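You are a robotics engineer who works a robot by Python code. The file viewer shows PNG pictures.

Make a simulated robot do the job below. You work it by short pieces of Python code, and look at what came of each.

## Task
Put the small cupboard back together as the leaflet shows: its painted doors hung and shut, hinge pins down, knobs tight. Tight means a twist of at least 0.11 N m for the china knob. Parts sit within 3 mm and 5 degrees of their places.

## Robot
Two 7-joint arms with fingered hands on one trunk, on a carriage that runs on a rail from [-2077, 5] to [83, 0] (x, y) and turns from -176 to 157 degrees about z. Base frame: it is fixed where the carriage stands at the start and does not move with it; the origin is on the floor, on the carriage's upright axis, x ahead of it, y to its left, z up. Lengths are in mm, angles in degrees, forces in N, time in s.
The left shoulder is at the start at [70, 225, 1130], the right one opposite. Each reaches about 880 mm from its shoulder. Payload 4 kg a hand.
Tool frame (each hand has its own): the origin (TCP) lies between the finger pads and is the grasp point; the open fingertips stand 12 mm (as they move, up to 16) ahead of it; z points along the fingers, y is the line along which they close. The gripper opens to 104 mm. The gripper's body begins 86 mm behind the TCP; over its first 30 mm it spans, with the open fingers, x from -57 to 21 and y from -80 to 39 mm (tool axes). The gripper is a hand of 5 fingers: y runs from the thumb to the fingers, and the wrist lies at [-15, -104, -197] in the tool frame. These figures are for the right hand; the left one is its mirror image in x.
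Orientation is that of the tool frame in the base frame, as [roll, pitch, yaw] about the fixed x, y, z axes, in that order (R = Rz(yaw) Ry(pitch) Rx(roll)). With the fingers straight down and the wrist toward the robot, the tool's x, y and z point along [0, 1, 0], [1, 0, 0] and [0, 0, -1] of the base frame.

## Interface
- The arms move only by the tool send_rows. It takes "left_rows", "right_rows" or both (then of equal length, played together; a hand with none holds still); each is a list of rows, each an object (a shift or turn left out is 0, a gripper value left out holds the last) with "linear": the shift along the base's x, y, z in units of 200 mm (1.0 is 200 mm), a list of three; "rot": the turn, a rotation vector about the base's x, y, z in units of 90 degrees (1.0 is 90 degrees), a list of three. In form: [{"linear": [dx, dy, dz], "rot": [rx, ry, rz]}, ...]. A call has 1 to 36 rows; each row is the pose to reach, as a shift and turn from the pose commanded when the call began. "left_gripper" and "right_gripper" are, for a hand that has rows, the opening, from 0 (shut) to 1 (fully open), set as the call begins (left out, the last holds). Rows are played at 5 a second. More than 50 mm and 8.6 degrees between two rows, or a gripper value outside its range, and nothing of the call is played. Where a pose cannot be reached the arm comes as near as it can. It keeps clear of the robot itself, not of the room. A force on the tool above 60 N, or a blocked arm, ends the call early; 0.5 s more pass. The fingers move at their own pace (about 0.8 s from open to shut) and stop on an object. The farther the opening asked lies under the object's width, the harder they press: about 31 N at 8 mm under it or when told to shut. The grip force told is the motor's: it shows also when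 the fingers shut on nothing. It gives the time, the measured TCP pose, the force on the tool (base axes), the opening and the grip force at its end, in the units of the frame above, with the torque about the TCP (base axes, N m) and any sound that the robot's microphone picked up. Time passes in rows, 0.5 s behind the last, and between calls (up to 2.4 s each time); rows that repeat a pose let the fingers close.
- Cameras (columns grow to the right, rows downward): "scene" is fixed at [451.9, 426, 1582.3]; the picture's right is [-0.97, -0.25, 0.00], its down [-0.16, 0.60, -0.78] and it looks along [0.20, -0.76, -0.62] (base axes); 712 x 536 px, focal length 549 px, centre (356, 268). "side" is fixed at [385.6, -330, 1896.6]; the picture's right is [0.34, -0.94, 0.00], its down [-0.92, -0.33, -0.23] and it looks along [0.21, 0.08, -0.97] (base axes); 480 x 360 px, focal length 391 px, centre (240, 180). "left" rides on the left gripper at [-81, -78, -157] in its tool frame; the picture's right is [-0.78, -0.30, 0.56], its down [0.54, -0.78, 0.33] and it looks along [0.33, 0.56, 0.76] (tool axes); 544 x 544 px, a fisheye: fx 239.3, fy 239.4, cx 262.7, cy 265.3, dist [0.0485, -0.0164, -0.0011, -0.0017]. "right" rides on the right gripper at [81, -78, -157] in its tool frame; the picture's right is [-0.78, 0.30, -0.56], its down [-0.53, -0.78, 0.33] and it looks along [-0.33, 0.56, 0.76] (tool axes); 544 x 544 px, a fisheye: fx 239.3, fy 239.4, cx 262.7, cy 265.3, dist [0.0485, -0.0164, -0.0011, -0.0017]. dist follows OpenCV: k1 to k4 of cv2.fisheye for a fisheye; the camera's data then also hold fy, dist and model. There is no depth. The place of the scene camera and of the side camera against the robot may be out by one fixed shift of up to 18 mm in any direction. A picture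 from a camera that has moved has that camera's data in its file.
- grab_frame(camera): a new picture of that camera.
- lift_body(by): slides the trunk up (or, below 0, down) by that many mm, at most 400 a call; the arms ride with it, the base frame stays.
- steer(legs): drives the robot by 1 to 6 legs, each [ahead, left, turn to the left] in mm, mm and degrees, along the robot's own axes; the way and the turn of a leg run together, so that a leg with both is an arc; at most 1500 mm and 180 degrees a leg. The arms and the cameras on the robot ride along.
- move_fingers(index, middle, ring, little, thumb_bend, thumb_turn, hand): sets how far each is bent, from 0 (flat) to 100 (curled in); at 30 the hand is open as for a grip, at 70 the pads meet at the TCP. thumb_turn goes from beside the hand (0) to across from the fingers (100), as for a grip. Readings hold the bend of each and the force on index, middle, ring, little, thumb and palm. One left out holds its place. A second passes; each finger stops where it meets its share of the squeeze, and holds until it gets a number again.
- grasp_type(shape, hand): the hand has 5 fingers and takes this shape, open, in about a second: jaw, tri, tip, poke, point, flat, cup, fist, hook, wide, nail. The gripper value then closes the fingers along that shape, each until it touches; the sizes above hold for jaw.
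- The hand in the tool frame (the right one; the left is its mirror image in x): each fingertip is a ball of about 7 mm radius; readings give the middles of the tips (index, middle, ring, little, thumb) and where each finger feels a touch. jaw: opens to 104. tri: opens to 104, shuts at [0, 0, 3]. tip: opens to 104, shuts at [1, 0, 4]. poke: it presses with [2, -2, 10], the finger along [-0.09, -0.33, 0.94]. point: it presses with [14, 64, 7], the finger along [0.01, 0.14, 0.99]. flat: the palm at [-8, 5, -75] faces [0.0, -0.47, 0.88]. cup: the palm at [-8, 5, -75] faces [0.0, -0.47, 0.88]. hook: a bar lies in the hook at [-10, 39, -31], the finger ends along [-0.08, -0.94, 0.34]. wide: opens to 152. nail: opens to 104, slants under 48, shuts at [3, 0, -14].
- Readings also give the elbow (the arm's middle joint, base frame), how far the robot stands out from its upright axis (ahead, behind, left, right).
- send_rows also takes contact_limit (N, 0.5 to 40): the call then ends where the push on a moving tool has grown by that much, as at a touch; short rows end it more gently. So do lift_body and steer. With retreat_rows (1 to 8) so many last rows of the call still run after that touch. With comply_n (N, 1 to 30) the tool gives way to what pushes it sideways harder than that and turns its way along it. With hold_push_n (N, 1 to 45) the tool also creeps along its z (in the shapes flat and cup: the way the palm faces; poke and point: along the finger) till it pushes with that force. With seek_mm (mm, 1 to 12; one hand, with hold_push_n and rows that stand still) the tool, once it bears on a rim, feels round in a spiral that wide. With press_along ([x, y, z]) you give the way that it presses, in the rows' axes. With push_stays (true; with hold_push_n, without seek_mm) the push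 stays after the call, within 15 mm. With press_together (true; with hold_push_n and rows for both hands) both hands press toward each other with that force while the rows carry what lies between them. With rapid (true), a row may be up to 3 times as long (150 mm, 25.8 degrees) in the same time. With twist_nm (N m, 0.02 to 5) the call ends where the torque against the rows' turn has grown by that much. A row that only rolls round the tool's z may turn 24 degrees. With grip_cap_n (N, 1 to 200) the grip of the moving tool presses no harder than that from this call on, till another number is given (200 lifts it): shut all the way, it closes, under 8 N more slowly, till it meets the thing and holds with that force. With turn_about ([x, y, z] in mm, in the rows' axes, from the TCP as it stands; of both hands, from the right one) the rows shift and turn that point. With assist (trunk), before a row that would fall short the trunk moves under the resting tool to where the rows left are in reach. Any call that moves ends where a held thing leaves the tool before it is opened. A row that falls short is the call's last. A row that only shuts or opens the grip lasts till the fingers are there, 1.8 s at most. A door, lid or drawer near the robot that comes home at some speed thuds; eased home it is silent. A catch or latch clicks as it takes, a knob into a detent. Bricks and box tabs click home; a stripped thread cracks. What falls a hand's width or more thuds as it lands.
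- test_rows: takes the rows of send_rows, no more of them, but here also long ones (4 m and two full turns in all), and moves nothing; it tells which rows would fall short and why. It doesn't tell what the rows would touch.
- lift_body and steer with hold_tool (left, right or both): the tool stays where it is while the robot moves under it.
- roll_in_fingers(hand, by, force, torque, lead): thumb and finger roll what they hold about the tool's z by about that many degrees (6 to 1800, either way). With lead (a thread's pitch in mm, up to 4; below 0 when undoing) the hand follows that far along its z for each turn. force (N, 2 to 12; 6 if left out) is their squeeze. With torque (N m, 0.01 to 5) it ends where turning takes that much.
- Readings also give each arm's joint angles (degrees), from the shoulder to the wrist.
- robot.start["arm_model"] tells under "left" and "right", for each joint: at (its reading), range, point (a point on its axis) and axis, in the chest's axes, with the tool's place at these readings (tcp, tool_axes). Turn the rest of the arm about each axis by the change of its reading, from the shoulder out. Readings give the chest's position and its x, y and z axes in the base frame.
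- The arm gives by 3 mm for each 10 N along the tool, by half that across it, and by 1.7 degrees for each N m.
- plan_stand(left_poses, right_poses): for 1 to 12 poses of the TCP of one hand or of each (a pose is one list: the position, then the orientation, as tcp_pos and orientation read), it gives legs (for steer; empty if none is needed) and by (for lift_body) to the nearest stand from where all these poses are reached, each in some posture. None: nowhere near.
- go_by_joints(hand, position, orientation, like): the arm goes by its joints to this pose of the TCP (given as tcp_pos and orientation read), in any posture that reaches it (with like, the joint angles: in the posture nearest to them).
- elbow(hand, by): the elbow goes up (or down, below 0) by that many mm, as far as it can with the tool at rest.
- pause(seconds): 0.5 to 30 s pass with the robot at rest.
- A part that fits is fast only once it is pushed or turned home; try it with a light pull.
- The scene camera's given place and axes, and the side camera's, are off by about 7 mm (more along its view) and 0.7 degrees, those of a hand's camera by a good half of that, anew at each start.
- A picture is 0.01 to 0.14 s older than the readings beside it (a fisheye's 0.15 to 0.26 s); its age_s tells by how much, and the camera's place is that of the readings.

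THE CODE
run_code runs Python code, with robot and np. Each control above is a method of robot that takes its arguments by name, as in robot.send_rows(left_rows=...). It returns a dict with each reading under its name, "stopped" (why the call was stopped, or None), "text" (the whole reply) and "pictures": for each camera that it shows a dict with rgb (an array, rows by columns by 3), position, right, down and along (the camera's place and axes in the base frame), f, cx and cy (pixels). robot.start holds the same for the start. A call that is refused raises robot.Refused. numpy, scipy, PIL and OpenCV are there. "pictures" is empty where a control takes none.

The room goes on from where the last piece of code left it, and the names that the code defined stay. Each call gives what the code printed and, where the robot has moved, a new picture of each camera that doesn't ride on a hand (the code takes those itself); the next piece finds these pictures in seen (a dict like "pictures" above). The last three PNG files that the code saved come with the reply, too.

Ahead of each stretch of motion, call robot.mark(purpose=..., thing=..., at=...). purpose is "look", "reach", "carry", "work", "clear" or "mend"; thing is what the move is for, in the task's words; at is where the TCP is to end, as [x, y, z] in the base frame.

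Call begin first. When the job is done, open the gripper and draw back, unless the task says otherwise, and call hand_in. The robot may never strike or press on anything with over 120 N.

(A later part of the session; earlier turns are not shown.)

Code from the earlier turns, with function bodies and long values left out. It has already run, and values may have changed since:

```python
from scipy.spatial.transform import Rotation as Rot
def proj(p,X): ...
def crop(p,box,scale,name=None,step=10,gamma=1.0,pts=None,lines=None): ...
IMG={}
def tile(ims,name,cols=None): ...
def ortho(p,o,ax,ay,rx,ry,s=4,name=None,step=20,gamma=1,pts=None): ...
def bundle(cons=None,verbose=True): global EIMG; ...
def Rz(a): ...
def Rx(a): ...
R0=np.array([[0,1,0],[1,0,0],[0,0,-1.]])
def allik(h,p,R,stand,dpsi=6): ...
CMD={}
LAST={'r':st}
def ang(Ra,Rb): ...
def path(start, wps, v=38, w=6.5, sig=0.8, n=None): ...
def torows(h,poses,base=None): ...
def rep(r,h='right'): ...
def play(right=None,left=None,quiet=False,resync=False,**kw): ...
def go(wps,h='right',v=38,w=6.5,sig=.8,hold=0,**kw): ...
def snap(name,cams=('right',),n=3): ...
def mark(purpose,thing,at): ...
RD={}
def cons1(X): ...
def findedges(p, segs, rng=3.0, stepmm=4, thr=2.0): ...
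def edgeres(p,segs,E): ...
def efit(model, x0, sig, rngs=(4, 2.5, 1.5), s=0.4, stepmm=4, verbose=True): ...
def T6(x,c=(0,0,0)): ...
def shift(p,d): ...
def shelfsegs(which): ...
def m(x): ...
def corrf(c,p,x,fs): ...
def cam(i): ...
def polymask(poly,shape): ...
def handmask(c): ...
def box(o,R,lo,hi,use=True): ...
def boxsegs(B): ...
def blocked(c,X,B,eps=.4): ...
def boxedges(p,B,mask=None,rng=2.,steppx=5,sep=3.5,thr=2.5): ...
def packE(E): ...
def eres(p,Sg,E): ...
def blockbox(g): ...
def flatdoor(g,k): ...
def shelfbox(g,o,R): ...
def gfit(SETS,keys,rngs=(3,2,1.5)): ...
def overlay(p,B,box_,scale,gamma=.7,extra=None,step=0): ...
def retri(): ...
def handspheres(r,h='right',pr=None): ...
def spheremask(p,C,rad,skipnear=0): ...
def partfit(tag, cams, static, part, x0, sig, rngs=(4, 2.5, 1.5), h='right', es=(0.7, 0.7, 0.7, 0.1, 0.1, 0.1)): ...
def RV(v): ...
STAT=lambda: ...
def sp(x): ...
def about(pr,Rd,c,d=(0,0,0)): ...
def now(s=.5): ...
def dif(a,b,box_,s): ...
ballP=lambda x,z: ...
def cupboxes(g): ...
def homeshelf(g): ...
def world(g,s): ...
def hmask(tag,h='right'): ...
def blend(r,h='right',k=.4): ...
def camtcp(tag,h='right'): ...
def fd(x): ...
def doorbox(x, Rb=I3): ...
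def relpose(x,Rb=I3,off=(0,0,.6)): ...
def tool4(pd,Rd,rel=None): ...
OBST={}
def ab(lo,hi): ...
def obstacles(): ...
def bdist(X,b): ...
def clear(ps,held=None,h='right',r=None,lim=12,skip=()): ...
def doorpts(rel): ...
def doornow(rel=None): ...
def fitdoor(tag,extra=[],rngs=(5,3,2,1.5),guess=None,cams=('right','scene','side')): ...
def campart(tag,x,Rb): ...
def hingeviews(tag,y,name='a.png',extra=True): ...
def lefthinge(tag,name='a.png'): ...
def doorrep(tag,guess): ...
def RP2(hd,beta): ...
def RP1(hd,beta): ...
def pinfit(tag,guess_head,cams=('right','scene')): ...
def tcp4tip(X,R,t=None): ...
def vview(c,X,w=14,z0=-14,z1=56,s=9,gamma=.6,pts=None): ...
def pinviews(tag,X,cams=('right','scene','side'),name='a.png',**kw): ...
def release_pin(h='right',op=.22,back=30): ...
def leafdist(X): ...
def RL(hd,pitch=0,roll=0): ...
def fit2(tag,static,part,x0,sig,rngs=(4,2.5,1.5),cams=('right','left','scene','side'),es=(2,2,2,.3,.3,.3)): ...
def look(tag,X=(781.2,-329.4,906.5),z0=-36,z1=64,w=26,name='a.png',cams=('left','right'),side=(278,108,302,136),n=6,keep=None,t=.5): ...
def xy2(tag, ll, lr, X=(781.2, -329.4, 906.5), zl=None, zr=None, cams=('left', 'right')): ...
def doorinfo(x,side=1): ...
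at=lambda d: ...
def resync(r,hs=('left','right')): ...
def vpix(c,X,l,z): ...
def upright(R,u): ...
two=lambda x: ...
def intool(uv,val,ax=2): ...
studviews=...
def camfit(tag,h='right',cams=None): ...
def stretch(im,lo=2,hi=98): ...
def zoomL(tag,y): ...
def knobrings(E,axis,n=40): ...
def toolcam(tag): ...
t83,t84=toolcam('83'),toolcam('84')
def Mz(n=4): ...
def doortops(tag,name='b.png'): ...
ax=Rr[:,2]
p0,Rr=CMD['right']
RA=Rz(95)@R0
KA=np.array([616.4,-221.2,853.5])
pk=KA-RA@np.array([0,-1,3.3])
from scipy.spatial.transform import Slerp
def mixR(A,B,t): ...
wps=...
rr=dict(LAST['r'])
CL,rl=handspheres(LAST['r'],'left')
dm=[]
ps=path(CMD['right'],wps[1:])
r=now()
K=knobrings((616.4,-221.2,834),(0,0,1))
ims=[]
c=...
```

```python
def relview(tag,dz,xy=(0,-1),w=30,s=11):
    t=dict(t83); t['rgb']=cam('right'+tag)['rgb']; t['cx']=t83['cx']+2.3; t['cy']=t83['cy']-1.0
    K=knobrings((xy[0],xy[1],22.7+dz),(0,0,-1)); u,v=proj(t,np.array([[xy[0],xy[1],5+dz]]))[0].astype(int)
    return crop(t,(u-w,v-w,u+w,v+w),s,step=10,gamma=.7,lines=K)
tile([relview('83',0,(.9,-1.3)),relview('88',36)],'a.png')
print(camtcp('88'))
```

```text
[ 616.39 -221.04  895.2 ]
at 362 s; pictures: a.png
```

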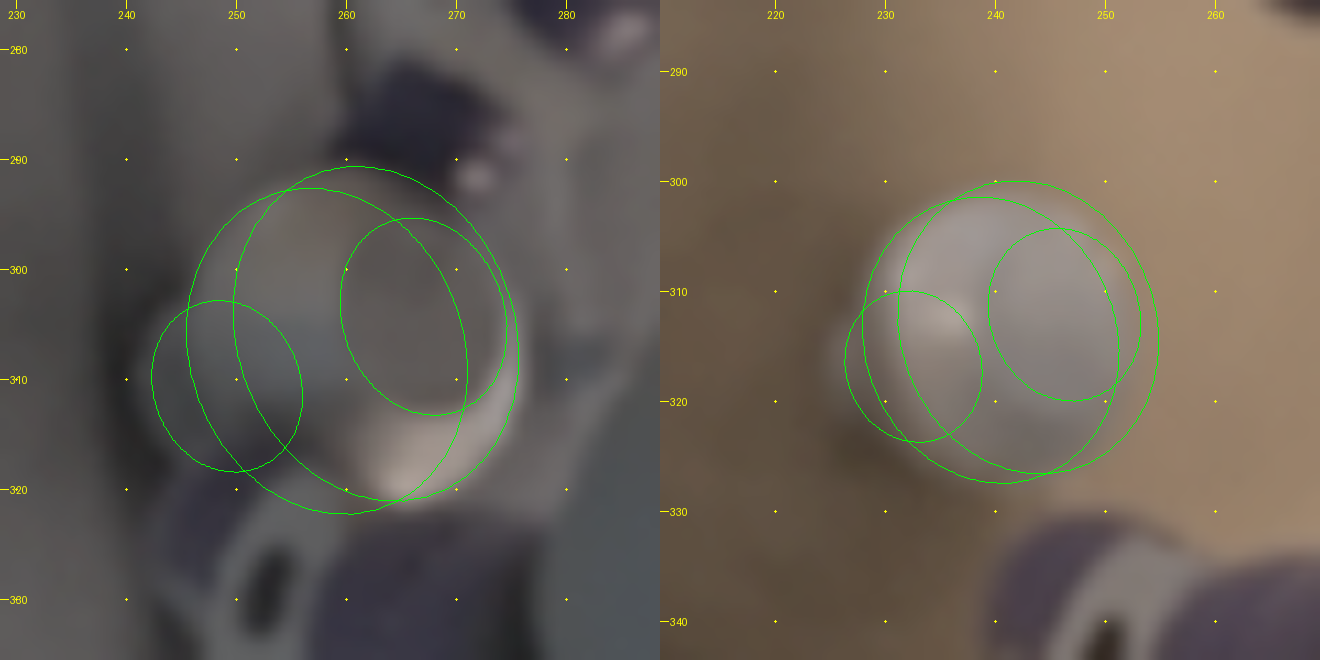

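```python
p0,Rr=CMD['right']
pk=p0+np.array([-.3,0,-37])
r=go([(pk,Rr,14)],sig=.6)
r=play(right=[(pk,Rr)]*4,right_gripper=0,grip_cap_n=12)
snap('89',('right',),n=4); RD['89']=r
relview('89',0,(.3,-1.3)).save('a.png')
```

```text
t=363.3 right stopped: None tcp [ 615.8 -221.4  858.2] cmd [ 616.  -220.2  855.8] rot err [ 0.  -0.1 -0. ] F [0.9, 0.0, -0.2] M [-0.01, 0.02, 0.01] w 45.6 gf 0.1
   q [-43.7, 122.8, 16.2, 99.1, -22.1, 48.2, 87.6] elbow [399.4, -452.5, 1223.0] ff [0.0, 0.0, 0.0, 0.1, 0.0, 0.0] tips [[1.2, 29.4, 4.0], [-9.9, -3.7, -46.7], [-25.1, -6.5, -55.8], [-37.0, -8.0, -62.2], [0.5, -30.0, 3.0]]
    right joints allow a turn about the tool's z of: [210.0, -90.0]
t=365.5 right stopped: None tcp [ 615.7 -221.3  858.1] cmd [ 616.  -220.2  855.8] rot err [ 0.  -0.1 -0. ] F [-0.5, 1.1, 0.0] M [-0.02, -0.01, -0.03] w 17.4 gf 11.8
   q [-43.7, 122.8, 16.2, 99.1, -22.2, 48.2, 87.6] elbow [398.1, -451.5, 1224.5] ff [11.7, 0.1, 0.0, 0.1, 11.7, 0.0] tips [[-0.2, 15.3, 4.5], [-7.3, -3.2, -57.1], [-25.8, -5.6, -63.9], [-35.0, -6.7, -69.2], [0.8, -19.7, 3.0]]
    right_touch: [[-0.1, 11.4, 3.5], -, -, -, [-0.1, -15.1, 3.3]] | right joints allow a turn about the tool's z of: [210.0, -90.0]
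at 366 s; pictures: scene, side, a.png
```

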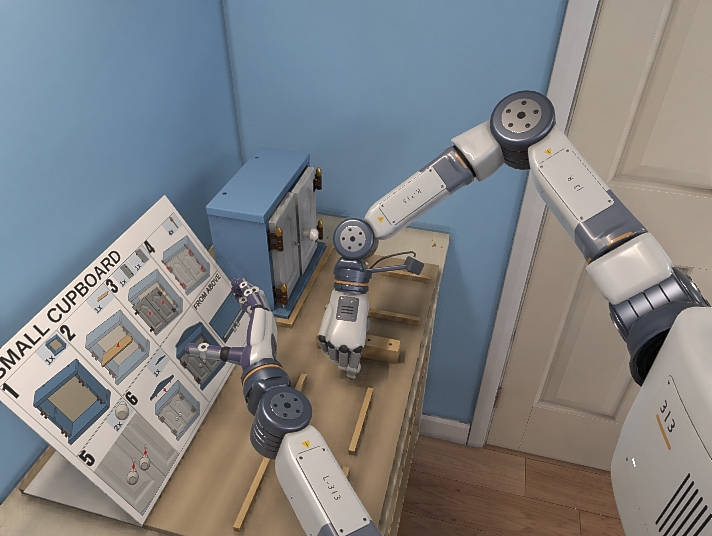

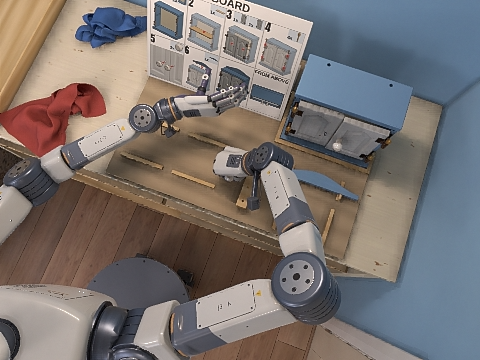

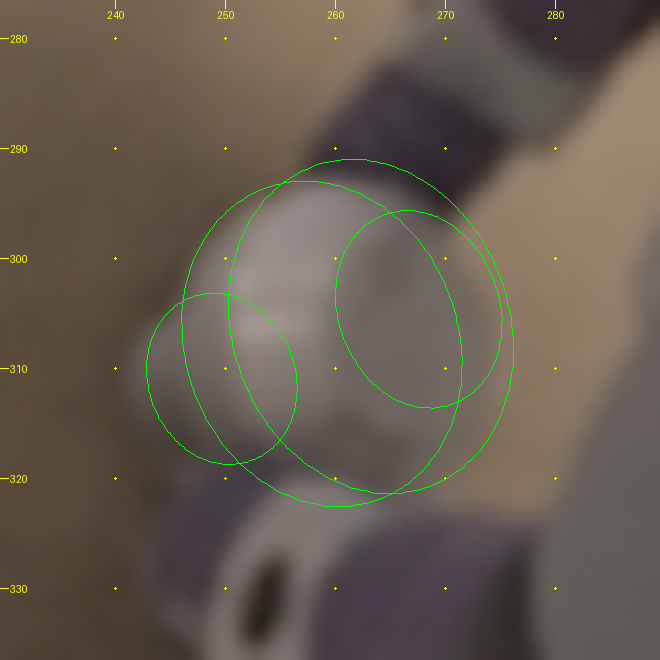

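```python
OBST.pop('kA',None)
p0,Rr=CMD['right']
KE2=np.array([.3,-2,24.3])
for roll in (55,60,65,70):
    RSA=Rz(1.8)@Rx(roll)@RP1(0,0)
    o=[x for x in allik('right',np.array([774,-424.3,948.6])-RSA@KE2,RSA,(83.5,12.2,1100),6) if x[1][5]>0 and x[2][1]<-480 and x[2][2]>1050]
    print(roll,[(int(x[2][2]),int(x[1][4]),int(x[1][5])) for x in sorted(o,key=lambda x:x[2][2])])
RSA=Rz(1.8)@Rx(68)@RP1(0,0)
pre=np.array([774,-424.3,948.6])-RSA@KE2
Rm=Rz(1.8)@Rx(118)@RP1(0,25)
wps=[(p0+[0,0,32],Rr,16),((660,-330,955),mixR(Rr,Rm,.7),38,7),((712,-405,955),Rz(1.8)@Rx(100)@RP1(0,0),38,7),(pre+[-14,0,0],RSA,25,7),(pre,RSA,9)]
ps=path(CMD['right'],wps)
heldA=np.concatenate(knobrings(KE2,(0,0,-1),12))
clear(ps,heldA,lim=15)
print(robot.test_rows(right_rows=torows('right',ps))['text'][:300])
```

```text
55 [(1071, -158, 58), (1099, -158, 56), (1125, -158, 54), (1151, -159, 52), (1176, -160, 51), (1200, -161, 49), (1222, -162, 47)]
60 [(1076, -154, 55), (1103, -154, 53), (1130, -155, 51), (1156, -156, 49), (1180, -157, 47), (1204, -159, 45), (1226, -160, 43)]
65 [(1052, -150, 55), (1080, -150, 52), (1107, -150, 50), (1134, -151, 47), (1159, -153, 45), (1184, -154, 43), (1208, -156, 40), (1230, -159, 39)]
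70 [(1056, -145, 52), (1084, -146, 49), (1084, -146, 49), (1111, -146, 46), (1137, -148, 43), (1163, -149, 41), (1188, -152, 38), (1211, -154, 36), (1233, -158, 34)]
28 rows; near: {('held', 'table'): (2.8, 0, 10), ('held', 'studs'): (4.8, 27, 10), ('hand', 'kB'): (12.9, 27, 17), ('held', 'kB'): (13.4, 27, 22), ('held', 'ldoor'): (14.8, 27, 10)}
every row is in reach
right fingertips at the last pose, as now bent (base frame): [[754.0, -432.0, 935.0], [692.0, -420.0, 948.0], [685.0, -403.0, 945.0], [679.0, -393.0, 942.0], [752.0, -419.0, 967.0]]
at 366 s; pictures: scene, side
```

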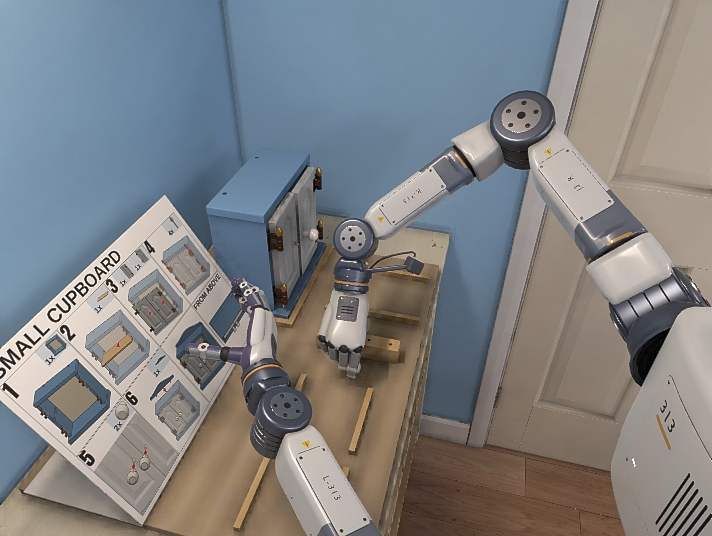

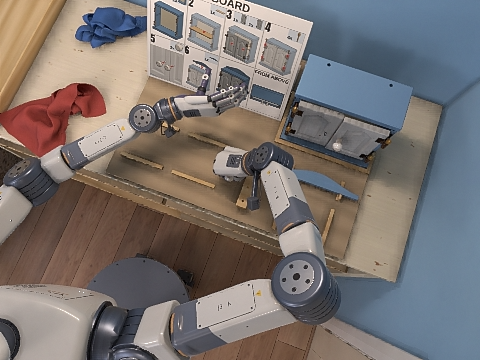

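```python
mark('carry','second china knob',pre+[12,0,0])
r=play(right=ps)
studviews('90',-425,x0=748)
p=cam('right90'); u,v=proj(p,np.array([[778,-425,948.5]]))[0].astype(int)
tile([stretch(ortho(cam('left90'),(0,-425,0),(1,0,0),(0,0,-1),(764,798),(-963,-933),20,step=5)),stretch(crop(p,(u-22,v-20,u+28,v+20),15,step=10,gamma=.7))],'b.png')
```

```text
t=371.5 right stopped: None tcp [ 750.7 -428.   948.1] cmd [ 749.7 -425.5  946.6] rot err [ 0.2  0.  -0.2] F [0.3, 0.0, -0.4] M [0.01, 0.01, -0.06] w 17.0 gf 12.2
   q [20.7, 93.8, -34.4, 113.1, -148.5, 47.4, 50.5] elbow [281.2, -536.4, 1118.8] ff [11.7, 0.0, 0.0, 0.1, 11.5, 0.0] tips [[-0.2, 15.3, 4.5], [-8.3, -2.1, -59.1], [-25.1, -4.3, -65.9], [-36.0, -6.0, -71.3], [0.8, -19.7, 3.0]]
    right_touch: [[0.5, 11.0, 4.0], -, -, -, [0.0, -13.5, 3.1]] | right joints allow a turn about the tool's z of: [40.0, -20.0]
F [-0.46, 0.04, -0.61] M [-0.01, 0.0, 0.02] tcp [750.6, -427.8, 948.1] w 17.0 ff [11.8, 0.1, 0.0, 0.0, 11.6, 0.0] tips [-0.2, 15.3, 4.5] [0.8, -19.7, 3.0] [[-0.1, 11.4, 3.4], None, None, None, [-0.5, -14.0, 2.9]]
at 372 s; pictures: scene, side, a.png, b.png
```

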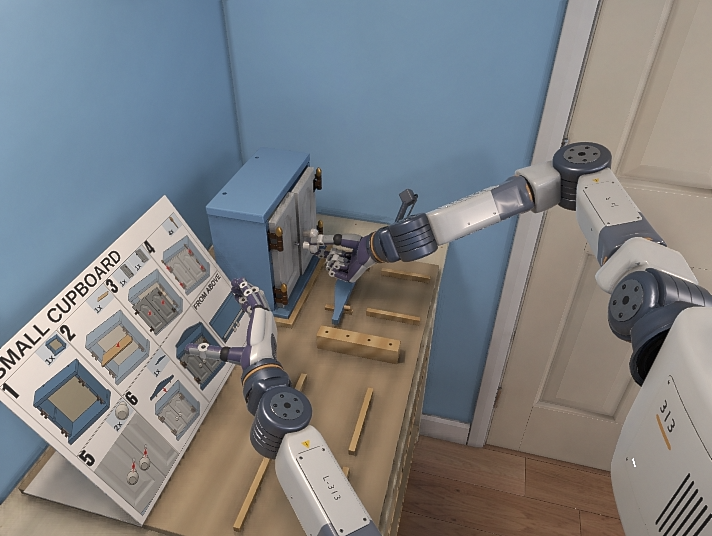

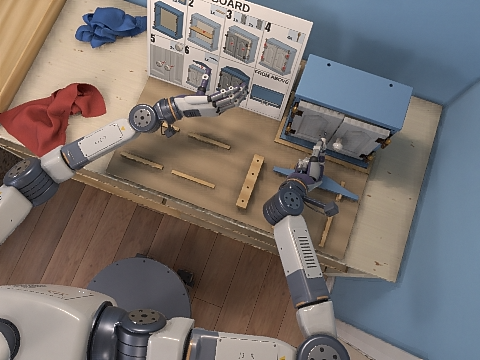

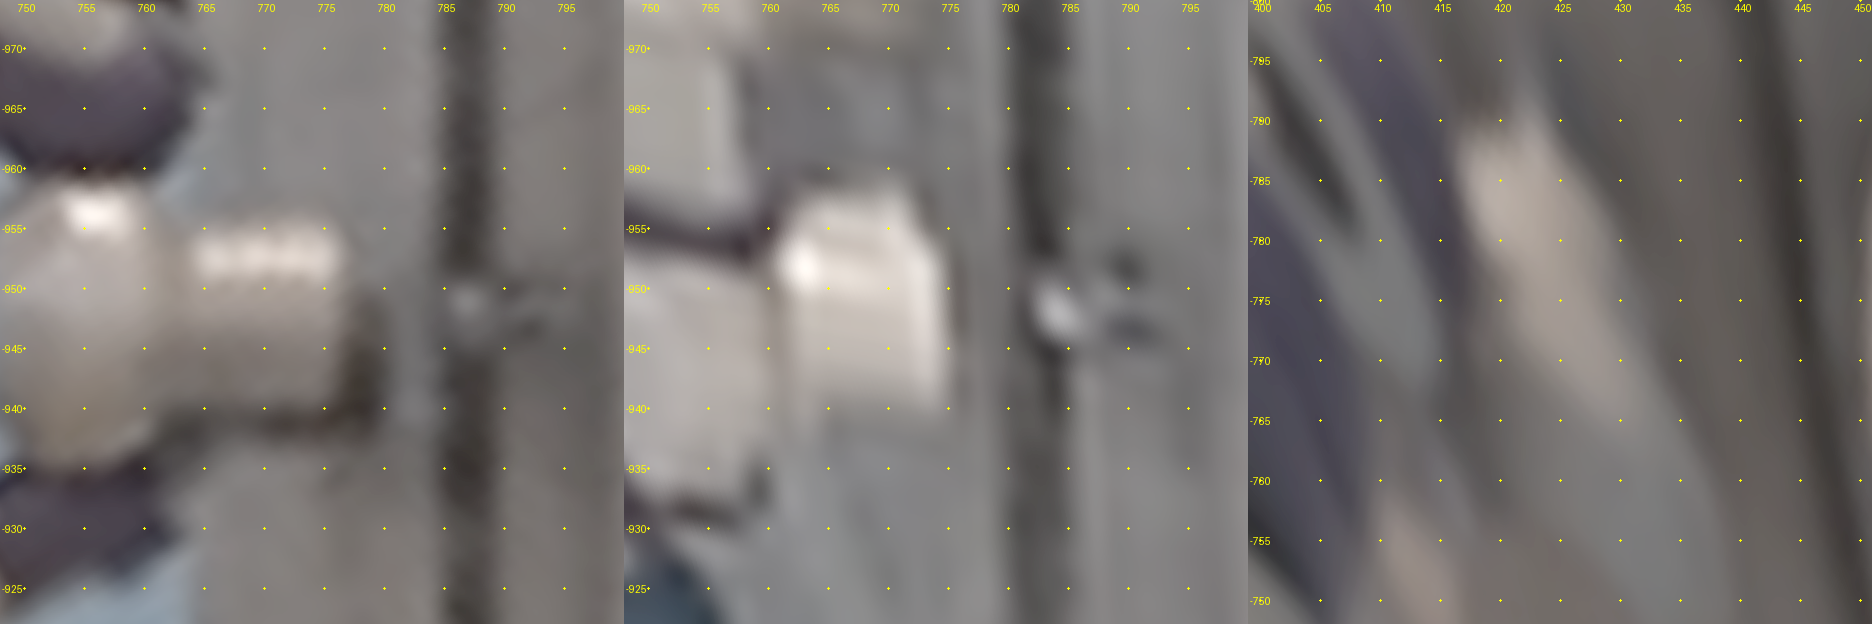

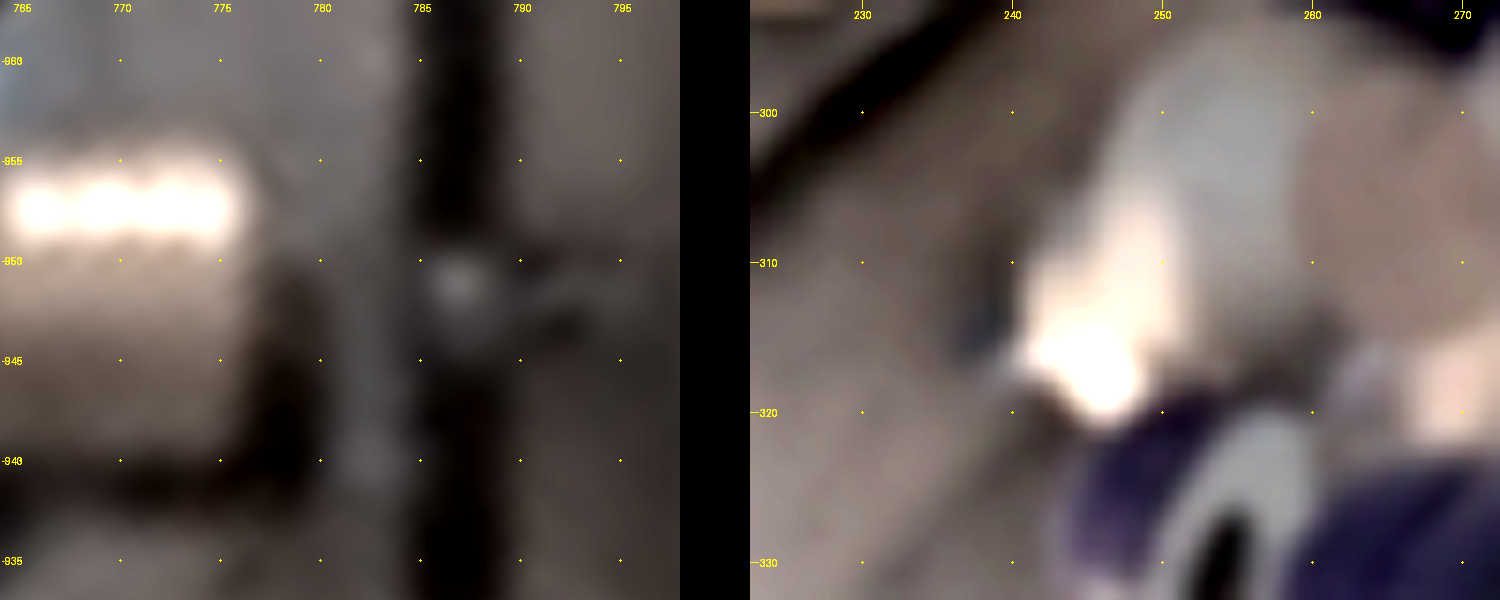

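```python
snap('90',('right','side'),n=16)
t=dict(t83); t['rgb']=cam('right90')['rgb']; t['cx']=t83['cx']+2.3; t['cy']=t83['cy']-1.0
a=np.linspace(0,2*np.pi,30)
def ring(c,r): return np.array(c)+r*np.c_[np.cos(a),np.sin(a),0*a]
E=np.array([.5,-1.8,24.2])
L=knobrings(E,(0,0,-1))+[ring(E+[0,0,7.7],2.35),ring(E+[0,0,16.3],2.35)]
im1=crop(t,(228,288,278,328),16,step=10,gamma=.7,lines=L); im0=stretch(crop(t,(228,300,253,325),26,step=5,gamma=.7))
tile([im1,im0],'a.png')
tile([stretch(ortho(cam('side'+g),(0,0,948.3),(0,-1,0),(-1,0,0),(400,490),(-805,-735),9,step=10,gamma=.7)) for g in ('90','88')],'b.png')
```

```text
at 372 s; pictures: a.png, b.png
```

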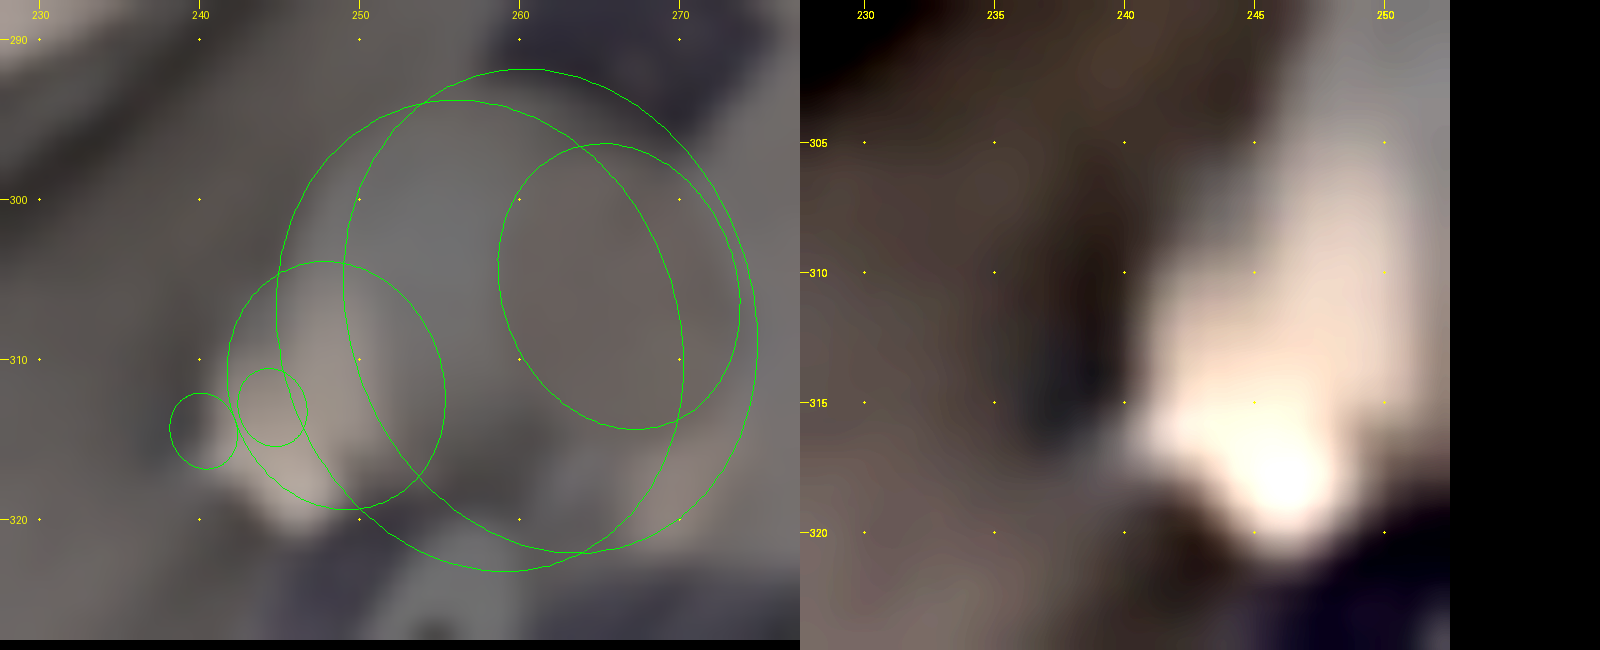

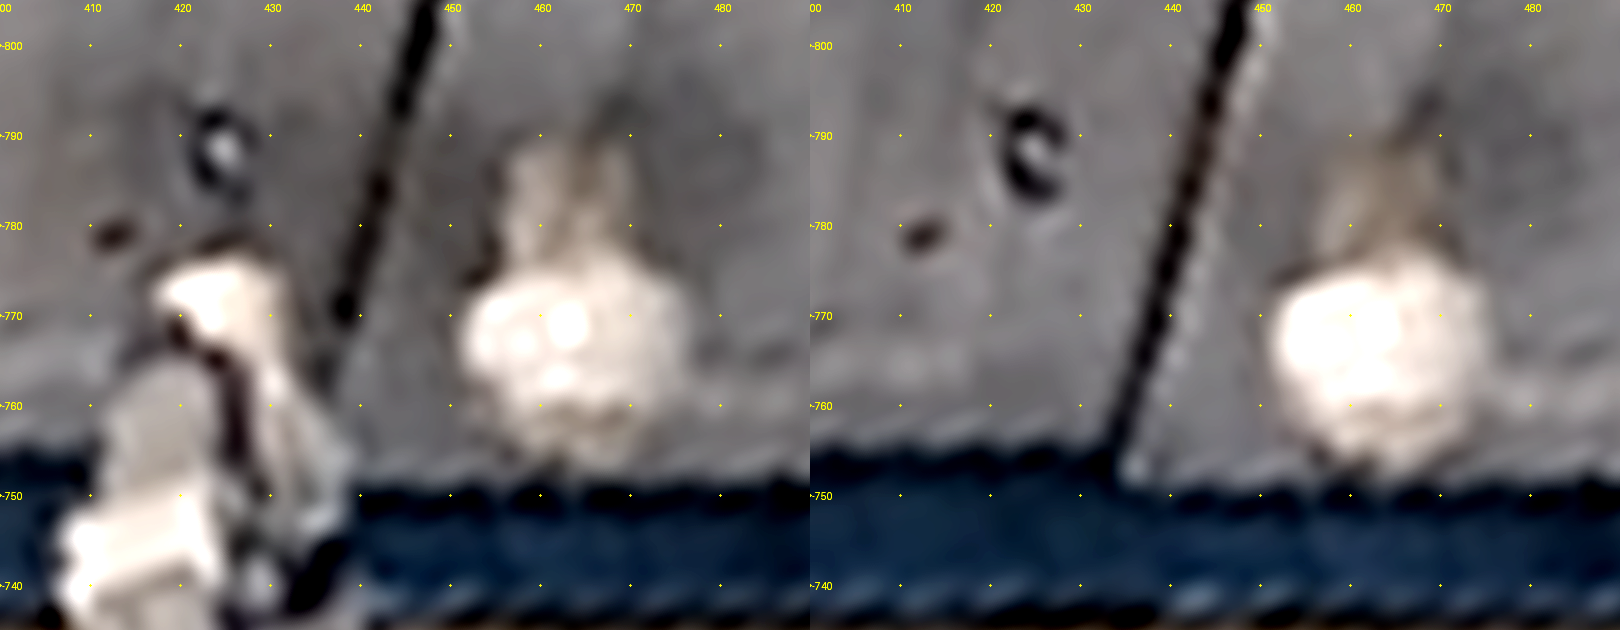

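```python
p0,Rr=CMD['right']; ax=Rr[:,2]
ps=[(p0+ax*d+np.array([0,0,.6])*min(1,d/4),Rr) for d in (2,4.2,6,7.5,9,10.5,12,13.3,14.5)]
r=play(right=ps,contact_limit=3.5)
studviews('91',-425,x0=752)
```

```text
t=374.0 right stopped: None tcp [ 764.9 -426.1  949.4] cmd [ 764.2 -425.1  947.2] rot err [ 0.3  0.  -0.2] F [0.4, -0.4, -1.1] M [0.0, -0.01, 0.02] w 16.9 gf 12.3
   q [21.9, 89.8, -32.5, 110.4, -147.1, 49.2, 45.5] elbow [288.2, -531.6, 1099.4] ff [12.1, 0.0, 0.0, 0.0, 11.5, 0.0] tips [[-0.2, 15.3, 4.5], [-8.3, -2.1, -59.1], [-25.1, -4.3, -65.9], [-36.0, -6.0, -71.3], [0.5, -17.7, 2.6]]
    right_touch: [[0.0, 11.2, 3.5], -, -, -, [0.2, -14.1, 3.8]] | right joints allow a turn about the tool's z of: [40.0, -20.0]
F [0.06, -0.16, -0.99] M [0.0, 0.0, -0.02] tcp [764.9, -426.0, 949.5] w 16.9 ff [12.2, 0.0, 0.0, 0.0, 11.3, 0.0] tips [-0.2, 15.3, 4.5] [0.5, -17.7, 2.6] [[-0.1, 10.9, 4.6], None, None, None, [0.2, -13.9, 3.3]]
at 375 s; pictures: scene, side, a.png
```

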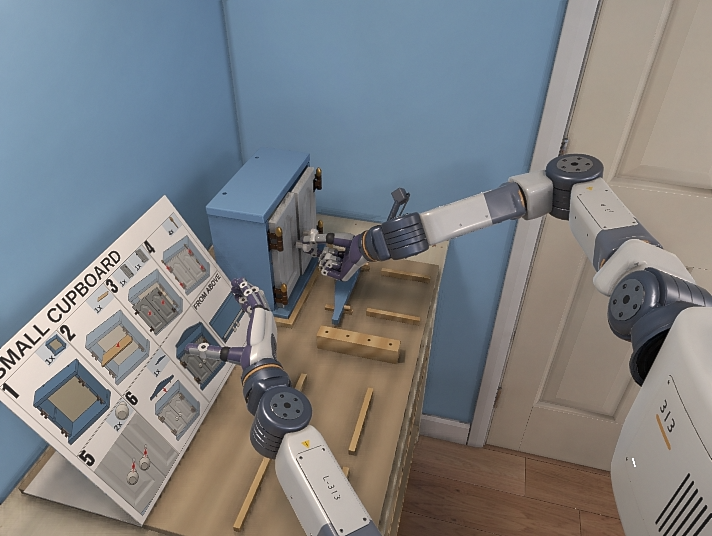

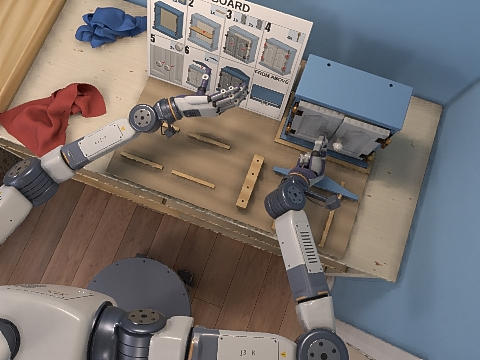

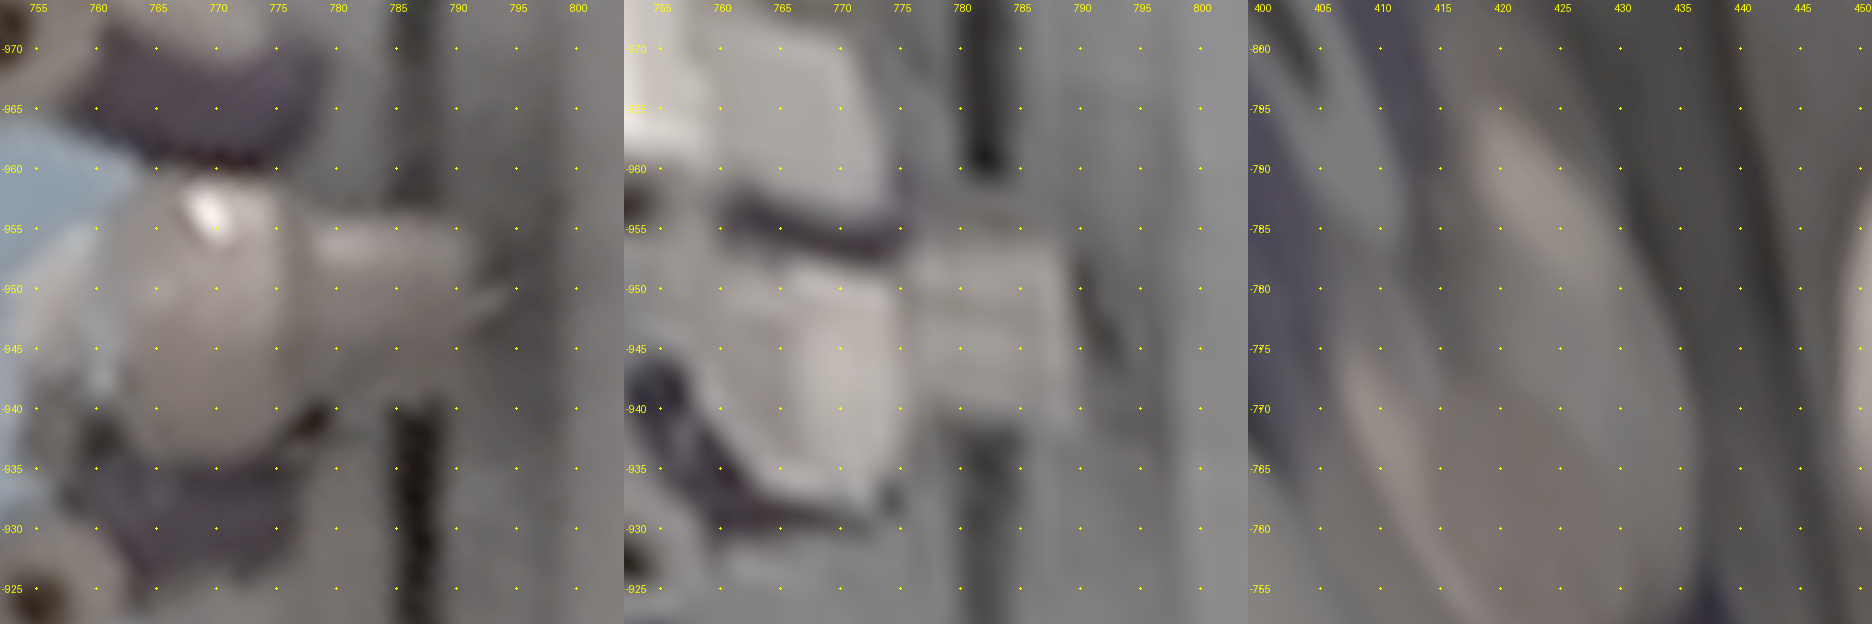

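```python
p0,Rr=CMD['right']; ax=Rr[:,2]; c=p0+Rr@np.array([.2,-1.5,3.5])
ps=[about((p0,Rr),Rot.from_rotvec(ax*np.radians(a)).as_matrix(),c,d=ax*d+[0,0,-.3]) for a,d in ((1,.7),(3,1.3),(6,1.8),(9,2.2))]
mark('work','china knob on the left door',ps[-1][0])
r=play(right=ps,contact_limit=4)
if not r['stopped'] and r['right_ft_force'][0]<-1.2:
    p0,Rr=CMD['right']; c=p0+Rr@np.array([.2,-1.5,3.5])
    ps=[about((p0,Rr),Rot.from_rotvec(ax*np.radians(a)).as_matrix(),c) for a in (4,9,15,21,26,29,30)]
    r=play(right=ps,hold_push_n=3,twist_nm=.12)
studviews('92',-425,x0=752)
```

```text
t=375.7 right stopped: None tcp [ 765.6 -426.3  949.3] cmd [ 766.4 -424.8  946.9] rot err [ 0.3  0.  -0. ] F [-1.5, -1.1, -2.4] M [-0.02, 0.04, -0.04] w 17.7 gf 12.1
   q [21.8, 91.9, -32.6, 108.6, -139.1, 42.3, 47.3] elbow [287.1, -535.4, 1108.4] ff [13.9, 0.0, 0.0, 0.0, 11.7, 0.0] tips [[-0.2, 15.3, 4.5], [-8.3, -2.1, -59.1], [-25.1, -4.3, -65.9], [-36.0, -6.0, -71.3], [-0.2, -19.5, 3.0]]
    right_touch: [[0.3, 11.6, 4.1], -, -, -, [-1.0, -13.5, 3.4]] | right joints allow a turn about the tool's z of: [30.0, -30.0]
t=377.6 right stopped: None tcp [ 766.7 -425.   948.7] cmd [ 766.4 -424.   947. ] rot err [ 0.3  0.2 -0. ] F [-2.3, -0.1, -2.1] M [-0.01, 0.04, 0.01] w 17.1 gf 12.1
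   q [20.6, 97.6, -35.4, 102.2, -99.7, 20.2, 37.6] elbow [272.3, -533.0, 1139.7] ff [13.5, 0.0, 0.0, 0.0, 11.3, 0.0] tips [[-0.2, 15.3, 4.5], [-8.3, -2.1, -59.1], [-25.1, -4.3, -65.9], [-36.0, -6.0, -71.3], [-0.8, -18.4, 3.0]]
    right_touch: [[0.5, 11.1, 3.8], -, -, -, [0.2, -14.2, 2.8]] | right joints allow a turn about the tool's z of: [0.0, -60.0]
F [-2.66, 0.07, -3.1] M [-0.01, 0.05, 0.0] tcp [766.7, -425.0, 948.7] w 17.1 ff [13.6, 0.0, 0.0, 0.0, 11.1, 0.1] tips [-0.2, 15.3, 4.5] [-0.8, -18.4, 3.0] [[-0.2, 11.0, 4.0], None, None, None, [0.2, -14.3, 3.2]]
at 378 s; pictures: scene, side, a.png
```

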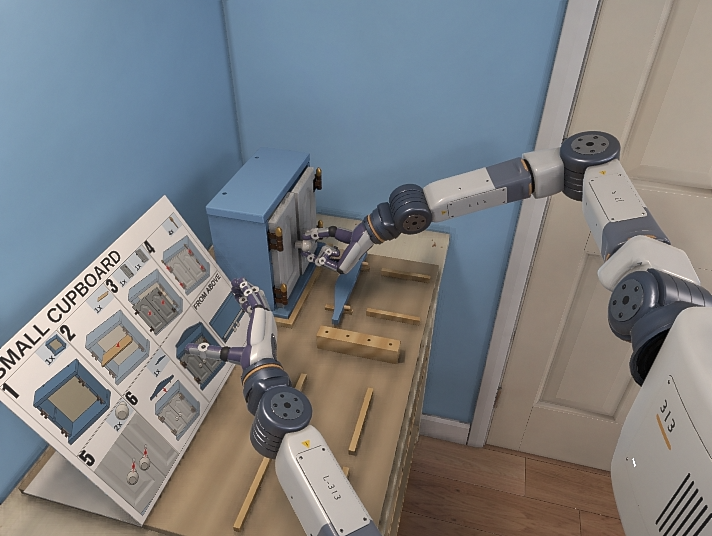

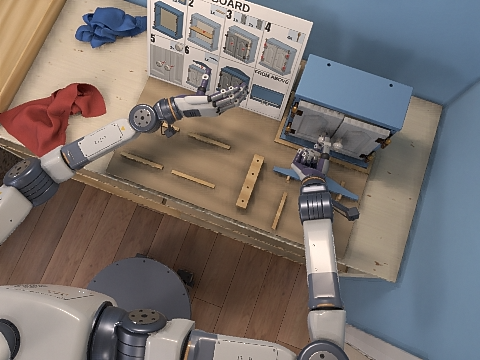

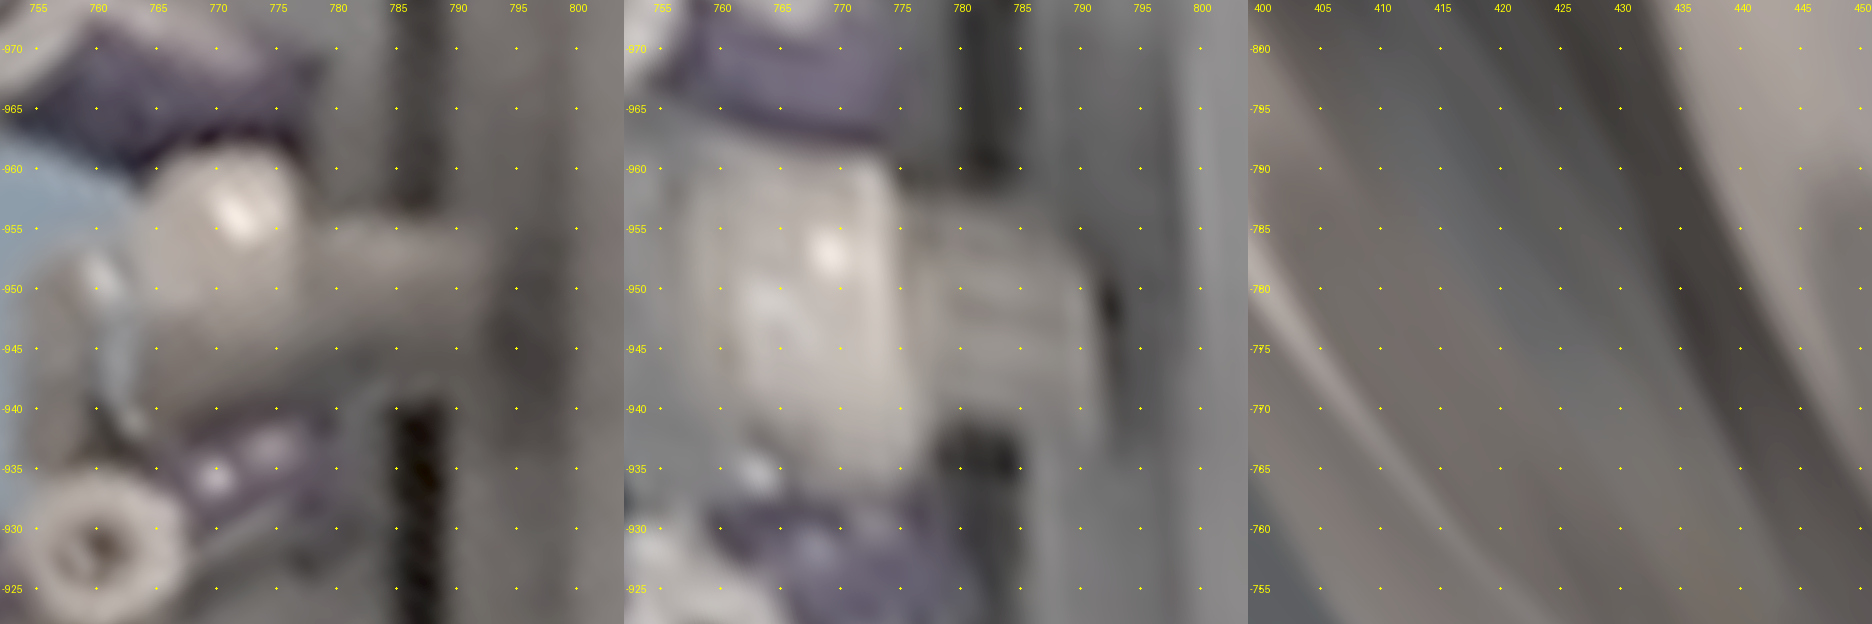

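```python
r=robot.roll_in_fingers(hand='right',by=460,force=6,torque=0.09); LAST['r']=r
print(r['text'][-900:])
studviews('93',-425,x0=752); doortops('93') if 'side93' in IMG else None
```

```text
joint angles: [62.6, -10.6, -62.5, 55.0, -56.4, 7.8, 24.7]
left_elbow: [412.6, 220.9, 955.1]
right_tcp_pos: [767.4, -425.4, 949.6]
right_orientation: [-90.1, 17.2, -88.1]
right_ft_force: [0.6, -0.1, -0.2]
right_moment: [0.0, -0.02, 0.0]
right_grip_width: 26.0
right_grip_force: 0.1
right_shape: tip
right_bend: [60.0, 95.0, 98.0, 99.0, 59.0, 100.0]
right_finger forces: [0.0, 0.1, 0.0, 0.0, 0.0, 0.1]
right_fingertips: [[4.2, 19.3, 5.4], [-8.3, -2.9, -50.9], [-25.0, -4.7, -58.9], [-36.8, -6.3, -66.4], [-4.6, -22.8, 2.9]]
right_joint angles: [20.7, 97.4, -35.2, 102.2, -100.1, 20.4, 37.7]
right_elbow: [275.7, -535.5, 1136.0]
trunk travel left (down, up): [-598.0, 342.0]
robot x, y, heading: [83.8, 0.9, 12.4]
stands out: [725.0, 2353.0, 628.0, 622.0]
chest position: [82.5, 1.2, 1101.5]
chest axes: [[0.9778, 0.2095, 0.0], [-0.2095, 0.9778, 0.0], [0.0, 0.0, 1.0]]
fingers rolled: 457.0
strokes: 12
F [-0.47, 0.42, 0.15] M [0.01, -0.03, 0.03] tcp [767.4, -425.3, 949.7] w 29.6 ff [0.0, 0.0, 0.1, 0.0, 0.2, 0.0] tips [0.1, 20.8, 3.4] [0.0, -21.6, 3.7] None
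at 403 s; pictures: scene, side, a.png
```

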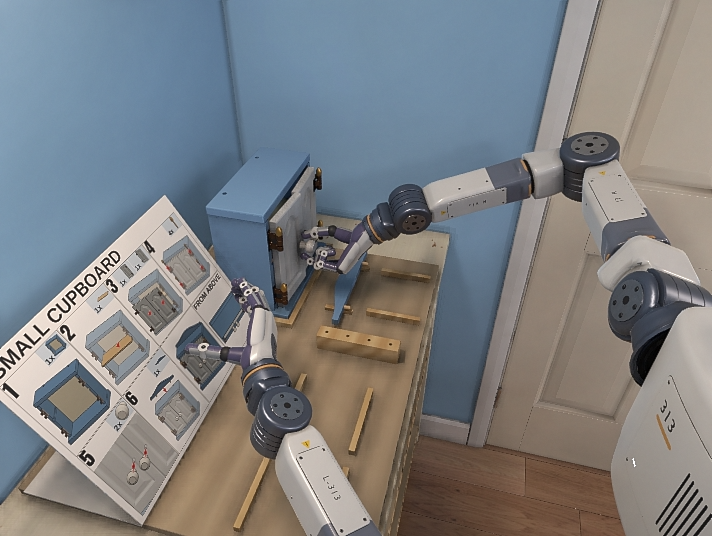

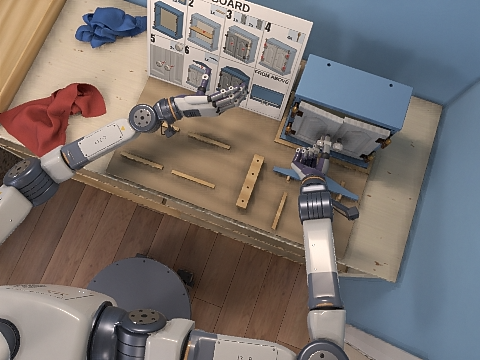

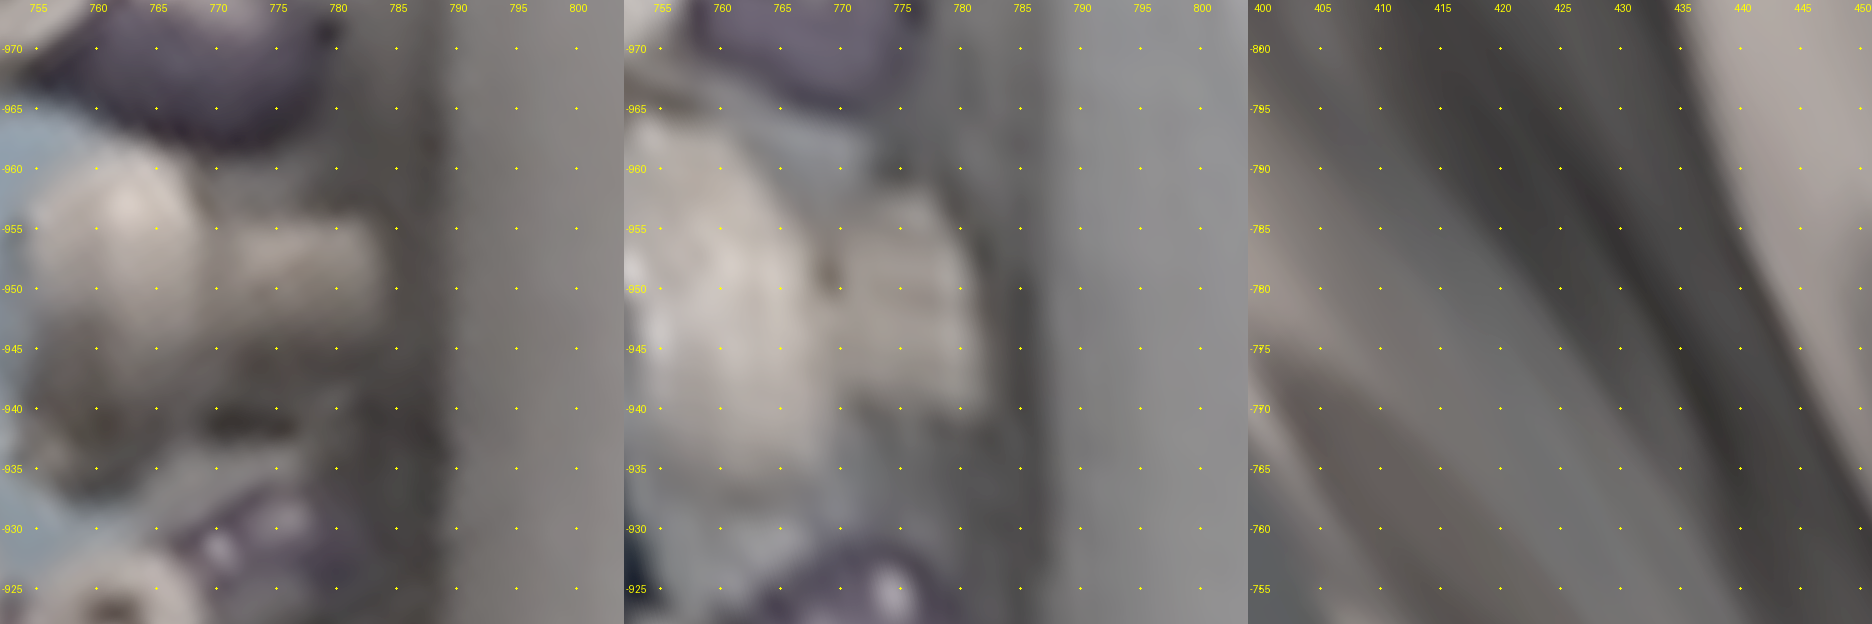

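```python
snap('93',('side','left','scene','right'),n=12); doortops('93')
tile([stretch(ortho(cam('left93'),(0,-425,0),(1,0,0),(0,0,-1),(764,798),(-963,-933),18,step=5)),stretch(ortho(cam('scene93'),(0,-425,0),(1,0,0),(0,0,-1),(764,798),(-963,-933),18,step=5)),stretch(ortho(cam('side93'),(0,0,948.3),(0,-1,0),(-1,0,0),(405,480),(-800,-740),9,step=10,gamma=.7))],'a.png')
relview('93',-9,(.3,-1.3)).save('c.png')
```

```text
at 403 s; pictures: b.png, c.png
```

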